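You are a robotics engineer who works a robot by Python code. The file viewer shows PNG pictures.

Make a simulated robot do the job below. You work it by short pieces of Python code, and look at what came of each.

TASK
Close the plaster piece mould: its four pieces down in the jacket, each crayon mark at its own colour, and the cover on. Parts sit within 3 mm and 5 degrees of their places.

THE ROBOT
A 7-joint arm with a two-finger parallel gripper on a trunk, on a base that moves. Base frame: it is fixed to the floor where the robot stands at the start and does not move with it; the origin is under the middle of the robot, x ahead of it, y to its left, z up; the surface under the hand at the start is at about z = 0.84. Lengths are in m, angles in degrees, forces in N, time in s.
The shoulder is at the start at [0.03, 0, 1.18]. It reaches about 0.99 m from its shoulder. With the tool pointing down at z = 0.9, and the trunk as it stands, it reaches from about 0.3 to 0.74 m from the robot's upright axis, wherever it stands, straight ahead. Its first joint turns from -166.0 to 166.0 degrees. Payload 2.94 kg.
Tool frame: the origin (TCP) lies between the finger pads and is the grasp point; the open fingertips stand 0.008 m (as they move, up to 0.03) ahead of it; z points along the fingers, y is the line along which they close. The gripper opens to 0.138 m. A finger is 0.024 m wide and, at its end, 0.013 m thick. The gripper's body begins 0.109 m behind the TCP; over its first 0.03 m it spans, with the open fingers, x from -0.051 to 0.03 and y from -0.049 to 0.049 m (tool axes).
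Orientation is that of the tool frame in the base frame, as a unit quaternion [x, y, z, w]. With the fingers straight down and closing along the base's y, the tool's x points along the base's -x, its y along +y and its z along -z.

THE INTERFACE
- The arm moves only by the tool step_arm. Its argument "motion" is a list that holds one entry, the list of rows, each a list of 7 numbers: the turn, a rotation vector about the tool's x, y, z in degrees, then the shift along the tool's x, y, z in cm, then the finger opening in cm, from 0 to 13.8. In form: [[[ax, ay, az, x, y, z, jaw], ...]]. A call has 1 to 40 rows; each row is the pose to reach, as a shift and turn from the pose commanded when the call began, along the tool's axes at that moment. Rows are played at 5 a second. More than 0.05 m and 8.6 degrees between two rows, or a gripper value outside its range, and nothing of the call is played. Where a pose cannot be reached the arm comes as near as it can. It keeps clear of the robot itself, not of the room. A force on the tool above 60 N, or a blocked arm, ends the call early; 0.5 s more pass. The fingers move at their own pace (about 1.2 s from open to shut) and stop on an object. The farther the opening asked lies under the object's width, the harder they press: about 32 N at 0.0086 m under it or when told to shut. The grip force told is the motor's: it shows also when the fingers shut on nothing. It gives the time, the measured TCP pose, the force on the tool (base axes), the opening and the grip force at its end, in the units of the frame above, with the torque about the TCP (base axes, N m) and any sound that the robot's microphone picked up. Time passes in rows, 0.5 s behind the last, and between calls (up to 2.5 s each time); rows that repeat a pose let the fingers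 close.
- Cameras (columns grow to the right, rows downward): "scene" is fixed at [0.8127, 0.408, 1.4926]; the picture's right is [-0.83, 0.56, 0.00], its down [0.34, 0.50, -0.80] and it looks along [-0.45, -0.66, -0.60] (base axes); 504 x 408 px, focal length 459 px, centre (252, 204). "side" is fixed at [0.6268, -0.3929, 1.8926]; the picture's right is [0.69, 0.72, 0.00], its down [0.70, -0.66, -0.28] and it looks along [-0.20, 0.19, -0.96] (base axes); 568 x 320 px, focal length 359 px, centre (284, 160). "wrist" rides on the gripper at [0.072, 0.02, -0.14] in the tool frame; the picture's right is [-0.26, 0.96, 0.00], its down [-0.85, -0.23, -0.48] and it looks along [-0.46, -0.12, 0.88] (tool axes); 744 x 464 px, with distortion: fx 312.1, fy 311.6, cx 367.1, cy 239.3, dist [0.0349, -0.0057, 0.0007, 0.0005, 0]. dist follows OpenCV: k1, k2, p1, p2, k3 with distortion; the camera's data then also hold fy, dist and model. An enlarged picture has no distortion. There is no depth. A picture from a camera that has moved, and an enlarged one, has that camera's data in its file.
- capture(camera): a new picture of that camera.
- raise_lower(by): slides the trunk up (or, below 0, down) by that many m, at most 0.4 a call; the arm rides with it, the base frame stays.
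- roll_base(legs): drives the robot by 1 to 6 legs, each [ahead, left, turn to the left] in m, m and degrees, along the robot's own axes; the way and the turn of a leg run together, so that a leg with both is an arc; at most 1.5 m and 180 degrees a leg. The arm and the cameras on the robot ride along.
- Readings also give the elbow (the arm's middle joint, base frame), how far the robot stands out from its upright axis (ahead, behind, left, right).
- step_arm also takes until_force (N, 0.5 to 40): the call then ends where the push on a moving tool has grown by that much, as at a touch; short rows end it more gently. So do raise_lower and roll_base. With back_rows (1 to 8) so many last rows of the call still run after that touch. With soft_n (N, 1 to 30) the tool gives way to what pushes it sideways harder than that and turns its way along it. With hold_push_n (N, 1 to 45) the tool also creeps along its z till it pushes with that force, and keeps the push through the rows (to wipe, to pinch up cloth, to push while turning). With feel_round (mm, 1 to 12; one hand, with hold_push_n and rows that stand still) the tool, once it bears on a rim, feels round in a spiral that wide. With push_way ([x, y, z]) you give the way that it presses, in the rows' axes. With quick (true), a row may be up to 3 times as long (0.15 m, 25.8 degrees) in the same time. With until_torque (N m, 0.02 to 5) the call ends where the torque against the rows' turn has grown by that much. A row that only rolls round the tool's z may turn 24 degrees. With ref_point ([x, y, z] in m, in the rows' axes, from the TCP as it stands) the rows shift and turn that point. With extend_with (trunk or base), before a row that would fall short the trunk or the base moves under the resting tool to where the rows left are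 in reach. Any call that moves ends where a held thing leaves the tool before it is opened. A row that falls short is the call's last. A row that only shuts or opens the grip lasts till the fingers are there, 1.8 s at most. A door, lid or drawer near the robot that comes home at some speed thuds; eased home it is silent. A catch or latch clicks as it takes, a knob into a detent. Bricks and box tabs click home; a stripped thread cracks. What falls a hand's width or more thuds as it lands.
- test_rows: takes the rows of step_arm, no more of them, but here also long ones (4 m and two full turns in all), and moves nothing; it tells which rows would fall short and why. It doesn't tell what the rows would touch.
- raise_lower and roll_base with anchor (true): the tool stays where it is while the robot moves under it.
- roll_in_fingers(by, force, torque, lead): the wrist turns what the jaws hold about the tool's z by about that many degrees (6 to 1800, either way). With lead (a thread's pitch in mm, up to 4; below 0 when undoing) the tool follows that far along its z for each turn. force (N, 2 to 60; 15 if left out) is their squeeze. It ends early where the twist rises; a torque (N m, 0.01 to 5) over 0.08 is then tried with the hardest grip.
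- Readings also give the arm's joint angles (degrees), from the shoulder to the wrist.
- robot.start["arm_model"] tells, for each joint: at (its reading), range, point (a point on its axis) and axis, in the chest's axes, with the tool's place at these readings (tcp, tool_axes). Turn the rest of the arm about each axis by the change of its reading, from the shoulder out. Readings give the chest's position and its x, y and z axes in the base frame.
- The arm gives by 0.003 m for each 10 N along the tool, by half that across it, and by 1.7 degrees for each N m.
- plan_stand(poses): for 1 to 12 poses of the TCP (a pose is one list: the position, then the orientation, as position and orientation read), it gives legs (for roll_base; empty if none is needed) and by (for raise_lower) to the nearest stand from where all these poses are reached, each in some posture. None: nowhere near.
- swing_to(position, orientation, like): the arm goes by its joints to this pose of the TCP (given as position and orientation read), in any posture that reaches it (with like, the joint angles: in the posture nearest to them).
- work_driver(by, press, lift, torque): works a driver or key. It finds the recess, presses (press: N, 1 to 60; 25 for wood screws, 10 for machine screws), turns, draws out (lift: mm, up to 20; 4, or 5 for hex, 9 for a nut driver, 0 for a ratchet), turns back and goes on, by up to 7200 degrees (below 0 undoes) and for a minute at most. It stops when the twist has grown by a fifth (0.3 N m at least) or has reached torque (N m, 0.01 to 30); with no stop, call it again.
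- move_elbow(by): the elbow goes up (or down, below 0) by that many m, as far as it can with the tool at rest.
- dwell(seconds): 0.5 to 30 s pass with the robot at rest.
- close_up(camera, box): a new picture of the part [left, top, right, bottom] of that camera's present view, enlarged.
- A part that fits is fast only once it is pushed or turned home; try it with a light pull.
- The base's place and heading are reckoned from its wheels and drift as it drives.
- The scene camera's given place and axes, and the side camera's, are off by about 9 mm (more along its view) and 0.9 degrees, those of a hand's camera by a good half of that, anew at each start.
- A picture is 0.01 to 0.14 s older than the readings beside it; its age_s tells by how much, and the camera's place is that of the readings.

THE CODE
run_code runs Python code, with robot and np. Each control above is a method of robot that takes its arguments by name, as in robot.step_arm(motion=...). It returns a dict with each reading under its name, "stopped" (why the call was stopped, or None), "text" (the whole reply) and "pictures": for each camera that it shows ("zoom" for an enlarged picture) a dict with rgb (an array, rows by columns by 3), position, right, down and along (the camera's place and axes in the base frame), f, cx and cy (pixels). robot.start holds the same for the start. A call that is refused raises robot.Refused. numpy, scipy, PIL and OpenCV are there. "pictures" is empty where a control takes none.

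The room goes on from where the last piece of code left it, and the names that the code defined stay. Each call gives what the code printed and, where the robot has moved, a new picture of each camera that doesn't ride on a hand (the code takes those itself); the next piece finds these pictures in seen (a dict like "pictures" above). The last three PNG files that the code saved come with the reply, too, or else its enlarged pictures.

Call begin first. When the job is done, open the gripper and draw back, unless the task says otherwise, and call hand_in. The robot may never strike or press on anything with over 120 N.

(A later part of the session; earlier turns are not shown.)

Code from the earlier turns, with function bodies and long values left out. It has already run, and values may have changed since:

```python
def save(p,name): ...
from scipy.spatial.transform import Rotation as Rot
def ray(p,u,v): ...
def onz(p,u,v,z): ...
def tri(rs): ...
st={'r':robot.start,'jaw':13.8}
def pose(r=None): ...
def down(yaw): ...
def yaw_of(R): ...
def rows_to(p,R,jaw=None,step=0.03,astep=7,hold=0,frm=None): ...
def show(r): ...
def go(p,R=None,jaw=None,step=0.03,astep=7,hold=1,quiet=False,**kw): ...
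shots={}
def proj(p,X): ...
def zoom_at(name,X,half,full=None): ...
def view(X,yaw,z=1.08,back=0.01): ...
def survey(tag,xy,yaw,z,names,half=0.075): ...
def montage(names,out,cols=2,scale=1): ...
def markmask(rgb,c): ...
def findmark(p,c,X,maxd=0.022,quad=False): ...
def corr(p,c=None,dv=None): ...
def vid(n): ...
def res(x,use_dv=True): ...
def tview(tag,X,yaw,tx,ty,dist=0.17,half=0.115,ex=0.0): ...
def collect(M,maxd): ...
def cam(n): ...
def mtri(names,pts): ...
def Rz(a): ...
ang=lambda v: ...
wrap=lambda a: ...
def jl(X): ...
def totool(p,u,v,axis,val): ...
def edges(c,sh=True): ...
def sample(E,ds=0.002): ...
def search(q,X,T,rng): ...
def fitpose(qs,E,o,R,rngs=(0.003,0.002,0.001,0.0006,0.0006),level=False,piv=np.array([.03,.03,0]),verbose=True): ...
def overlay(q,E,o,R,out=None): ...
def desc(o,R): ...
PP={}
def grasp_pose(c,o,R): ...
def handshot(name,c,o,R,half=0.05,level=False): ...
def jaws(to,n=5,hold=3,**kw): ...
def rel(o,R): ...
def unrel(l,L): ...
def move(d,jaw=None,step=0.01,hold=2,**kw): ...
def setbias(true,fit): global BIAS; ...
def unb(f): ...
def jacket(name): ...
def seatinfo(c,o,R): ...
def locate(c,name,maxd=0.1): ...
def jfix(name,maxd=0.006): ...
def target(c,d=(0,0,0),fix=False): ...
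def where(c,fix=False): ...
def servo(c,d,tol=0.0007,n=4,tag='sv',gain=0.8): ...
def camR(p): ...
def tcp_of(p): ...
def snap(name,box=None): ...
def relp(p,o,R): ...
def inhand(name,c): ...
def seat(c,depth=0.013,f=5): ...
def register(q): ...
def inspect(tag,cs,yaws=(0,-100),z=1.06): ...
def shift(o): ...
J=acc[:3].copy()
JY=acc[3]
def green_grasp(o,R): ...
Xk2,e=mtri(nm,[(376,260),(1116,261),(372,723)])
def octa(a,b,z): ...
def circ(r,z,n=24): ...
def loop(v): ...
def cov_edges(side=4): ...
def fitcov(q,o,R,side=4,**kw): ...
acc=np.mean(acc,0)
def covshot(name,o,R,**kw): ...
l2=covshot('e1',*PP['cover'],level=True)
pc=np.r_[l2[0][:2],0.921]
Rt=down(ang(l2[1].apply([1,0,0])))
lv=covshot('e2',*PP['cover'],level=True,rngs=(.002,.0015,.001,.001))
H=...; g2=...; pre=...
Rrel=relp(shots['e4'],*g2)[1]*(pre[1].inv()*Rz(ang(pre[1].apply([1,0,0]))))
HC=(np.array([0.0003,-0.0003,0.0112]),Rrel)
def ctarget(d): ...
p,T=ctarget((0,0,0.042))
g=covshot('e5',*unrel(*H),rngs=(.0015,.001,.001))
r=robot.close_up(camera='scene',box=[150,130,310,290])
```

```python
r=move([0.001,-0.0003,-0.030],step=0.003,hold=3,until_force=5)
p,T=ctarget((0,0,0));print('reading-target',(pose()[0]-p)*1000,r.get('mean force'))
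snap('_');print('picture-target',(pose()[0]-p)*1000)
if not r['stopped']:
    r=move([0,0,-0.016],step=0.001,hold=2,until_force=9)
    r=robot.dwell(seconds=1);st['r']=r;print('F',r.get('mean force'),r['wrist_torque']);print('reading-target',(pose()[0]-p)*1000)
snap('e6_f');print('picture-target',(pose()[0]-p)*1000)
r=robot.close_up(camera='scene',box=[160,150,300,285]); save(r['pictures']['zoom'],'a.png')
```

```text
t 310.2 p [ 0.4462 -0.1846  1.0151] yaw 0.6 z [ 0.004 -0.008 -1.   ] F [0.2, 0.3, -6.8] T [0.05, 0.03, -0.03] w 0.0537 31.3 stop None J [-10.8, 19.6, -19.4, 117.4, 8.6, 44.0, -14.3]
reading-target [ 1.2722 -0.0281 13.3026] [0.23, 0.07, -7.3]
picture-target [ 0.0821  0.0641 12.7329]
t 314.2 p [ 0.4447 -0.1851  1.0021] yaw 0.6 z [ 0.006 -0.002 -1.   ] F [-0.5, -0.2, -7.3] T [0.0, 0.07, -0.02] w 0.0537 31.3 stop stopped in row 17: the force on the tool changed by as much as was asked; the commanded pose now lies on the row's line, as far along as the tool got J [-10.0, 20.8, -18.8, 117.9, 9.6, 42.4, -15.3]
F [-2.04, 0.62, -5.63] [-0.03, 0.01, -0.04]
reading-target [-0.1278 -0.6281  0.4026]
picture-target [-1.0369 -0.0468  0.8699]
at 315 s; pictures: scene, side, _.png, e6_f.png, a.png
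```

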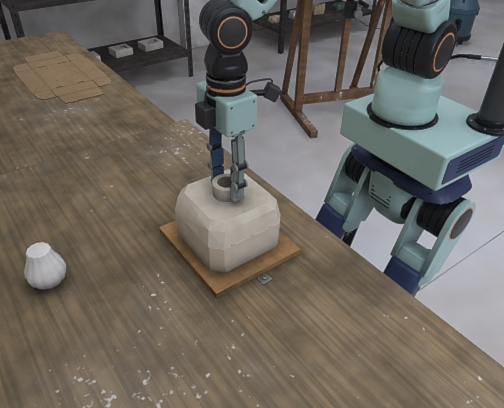

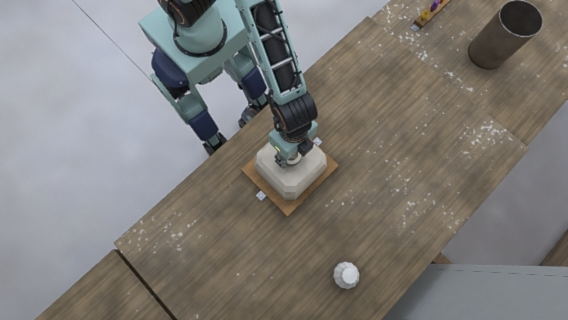

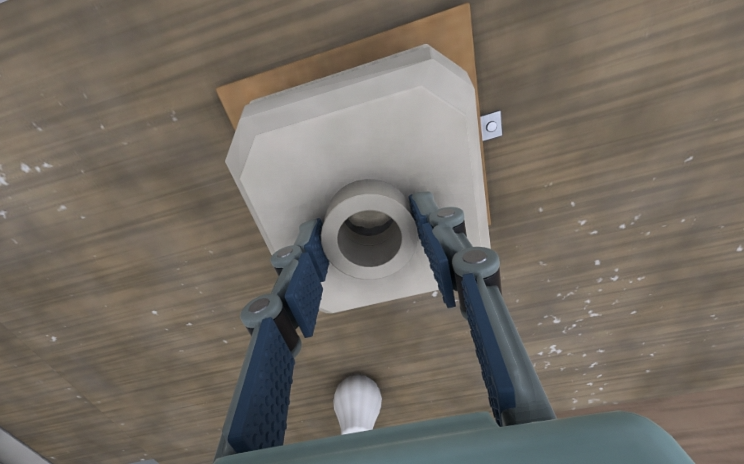

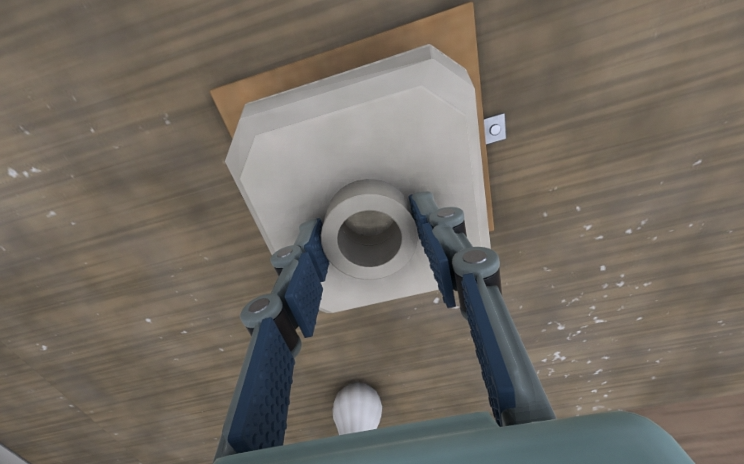

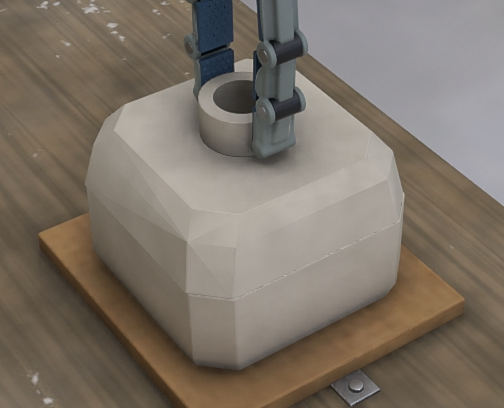

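```python
r=move([0,0,-0.004],step=0.0007,hold=3,until_force=12);print(r.get('mean force'),(pose()[0]-p)*1000)
jaws(8.0,n=8,hold=2)
move([0,0,0.06],step=0.01,hold=0)
go([J[0],J[1],1.11],down(0),jaw=13.8,hold=2)
fin=[]
Jt=np.array([J[0],J[1],0.9906])
for i,(y,side) in enumerate(((0,4),(-90,2),(-180,0),(90,6))):
    if y==90: go([J[0],J[1],1.15],down(-60),quiet=True)
    Rv=down(y)*Rot.from_euler('y',-12,degrees=True)
    pv=np.array([J[0],J[1],1.10])+Rz(y).apply([-0.055,0,0])
    if 'every row' not in robot.test_rows(motion=[rows_to(pv,Rv)])['text']: print('skip',y);continue
    go(pv,Rv,hold=3,quiet=True)
    f=snap(f'z{i}_f');zoom_at(f'z{i}',np.array([J[0],J[1],0.94]),0.12,f);q=corr(shots[f'z{i}'])
    o,R=fitcov(q,Jt,Rz(JY),side,rngs=(.002,.0015,.001,.001));print(y,((o-Jt)*1000).round(1),(Rz(-JY)*R).as_rotvec(degrees=True).round(2));fin.append(f'z{i}')
montage(fin,'a.png')
```

```text
t 317.1 p [ 0.4447 -0.1852  1.002 ] yaw 0.6 z [ 0.008 -0.002 -1.   ] F [-0.6, -0.5, 4.7] T [0.44, -0.02, 0.11] w 0.0537 31.0 stop None J [-9.8, 20.9, -18.8, 117.9, 9.7, 42.3, -15.4]
[-1.25, -0.27, 4.48] [-0.2278 -0.6281  0.2026]
t 320.6 p [ 0.4447 -0.1844  1.0036] yaw 0.6 z [ 0.008 -0.002 -1.   ] F [0.9, 0.5, 0.2] T [-0.03, 0.01, 0.03] w 0.0801 0.1 stop None J [-9.8, 20.7, -18.8, 118.0, 9.7, 42.2, -15.5]
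t 322.4 p [ 0.4456 -0.1848  1.0588] yaw 0.6 z [ 0.008 -0.002 -1.   ] F [0.0, -0.6, 0.2] T [0.04, -0.01, 0.02] w 0.0801 0.1 stop None J [-11.1, 15.0, -19.8, 114.9, 6.5, 50.7, -12.7]
t 323.3 p [ 0.4454 -0.1843  1.1097] yaw 0.0 z [ 0.002 -0.002 -1.   ] F [-0.2, -0.1, -0.5] T [-0.03, 0.0, -0.01] w 0.1377 0.1 stop None J [-11.9, 10.9, -20.2, 110.5, 4.1, 59.3, -10.0]
   fit n 335 med 0.24 inl 0.84
0 [-0.8  1.1  1.1] [ 0.12  0.2  -0.05]
   fit n 384 med 0.29 inl 0.82
-90 [0.9 0.7 0.9] [1.87 0.46 0.01]
   fit n 394 med 0.41 inl 0.68
-180 [ 0.4 -0.4  2.3] [ 0.51 -1.11 -0.45]
   fit n 409 med 0.27 inl 0.77
90 [0.9 0.4 0.8] [-1.42  0.47 -0.06]
at 340 s; pictures: scene, side, z3_f.png, z3.png, a.png
```

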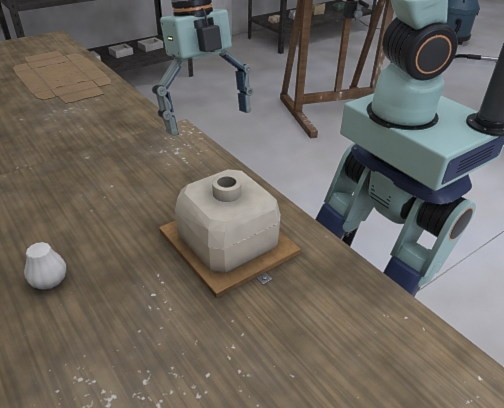

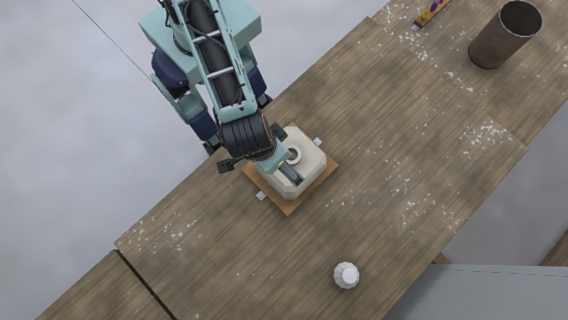

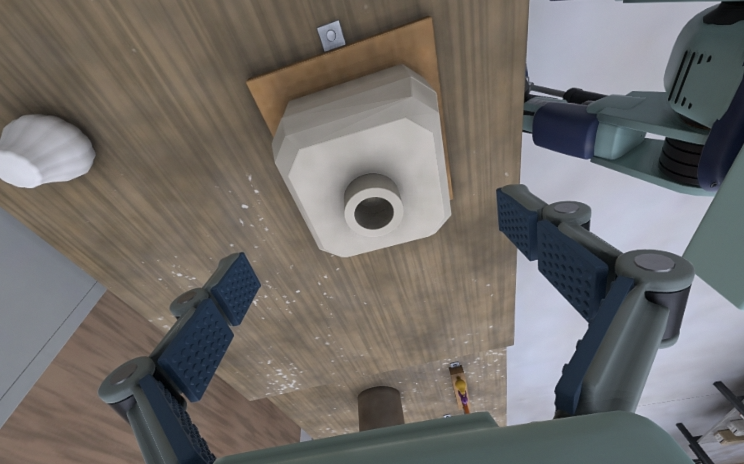

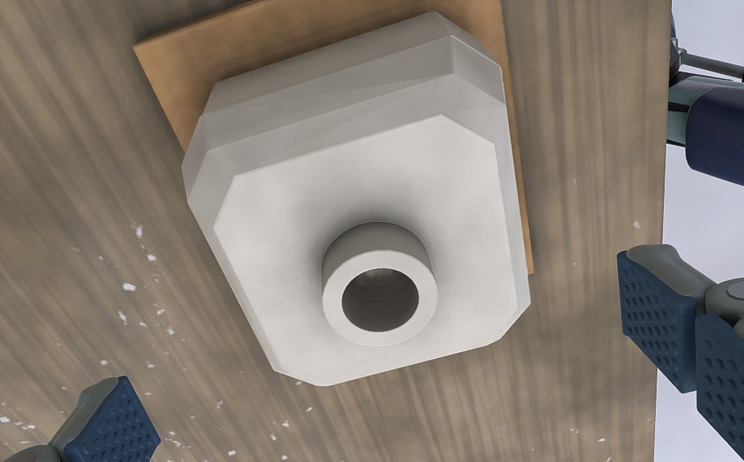

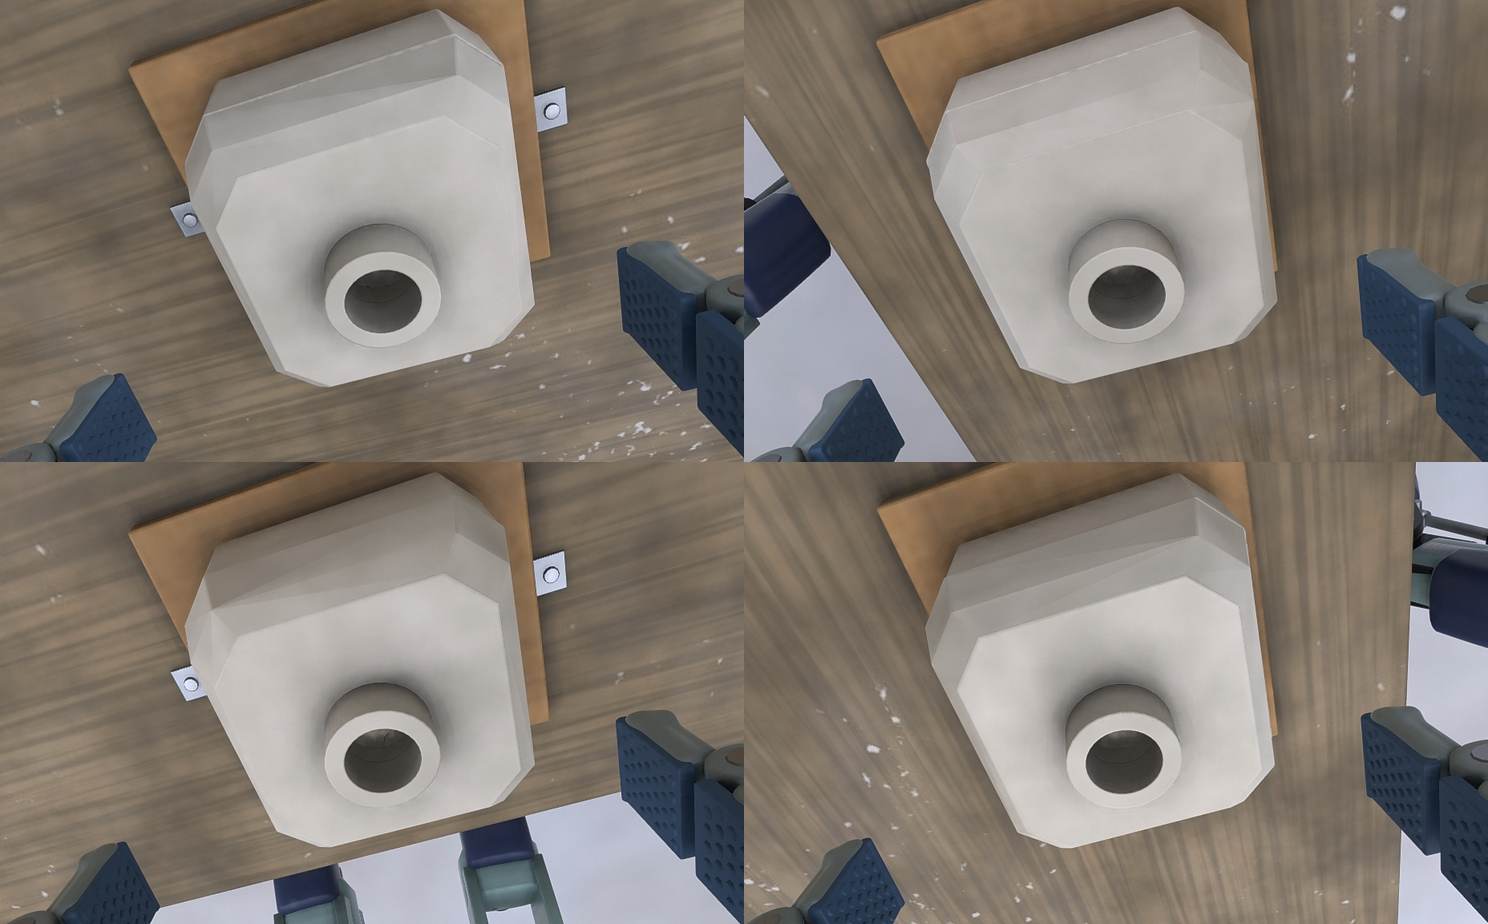

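```python
go([0.42,-0.27,1.16],down(60),hold=0,quiet=True)
go([0.33,-0.45,1.16],down(0),hold=2)
r=robot.close_up(camera='scene',box=[150,150,310,300]); save(r['pictures']['zoom'],'a.png')
r=robot.close_up(camera='side',box=[225,110,355,220]); save(r['pictures']['zoom'],'b.png')
```

```text
t 344.2 p [ 0.3289 -0.4508  1.1613] yaw -0.1 z [-0.006  0.002 -1.   ] F [-0.3, -0.8, 0.2] T [-0.01, 0.0, -0.03] w 0.1377 0.0 stop None J [28.2, 10.4, -20.4, 102.2, 3.7, 68.3, -49.5]
at 344 s; pictures: scene, side, a.png, b.png
```

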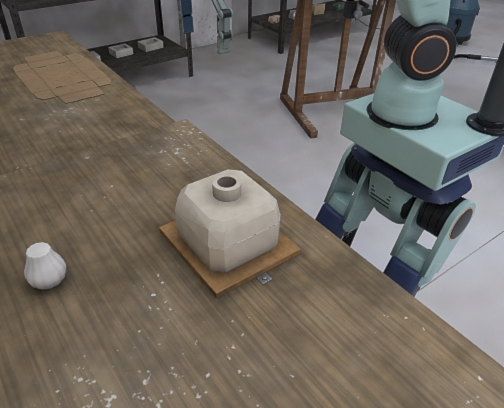

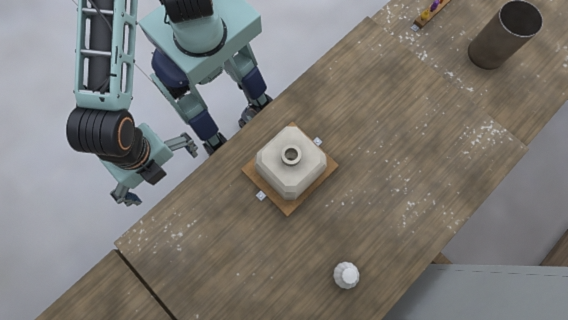

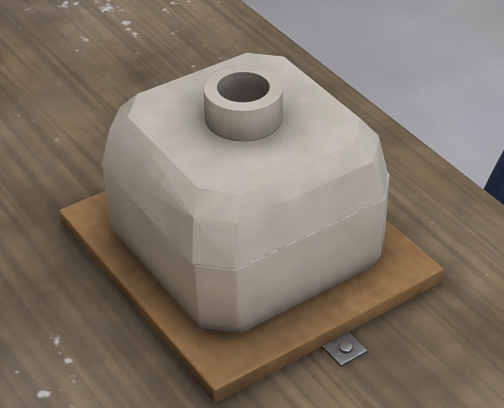

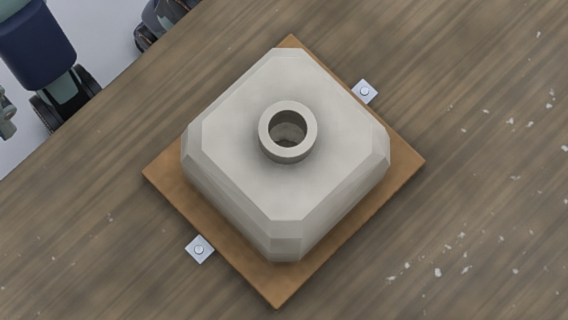

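Request:
hand_in()

```text
Handed in.
```

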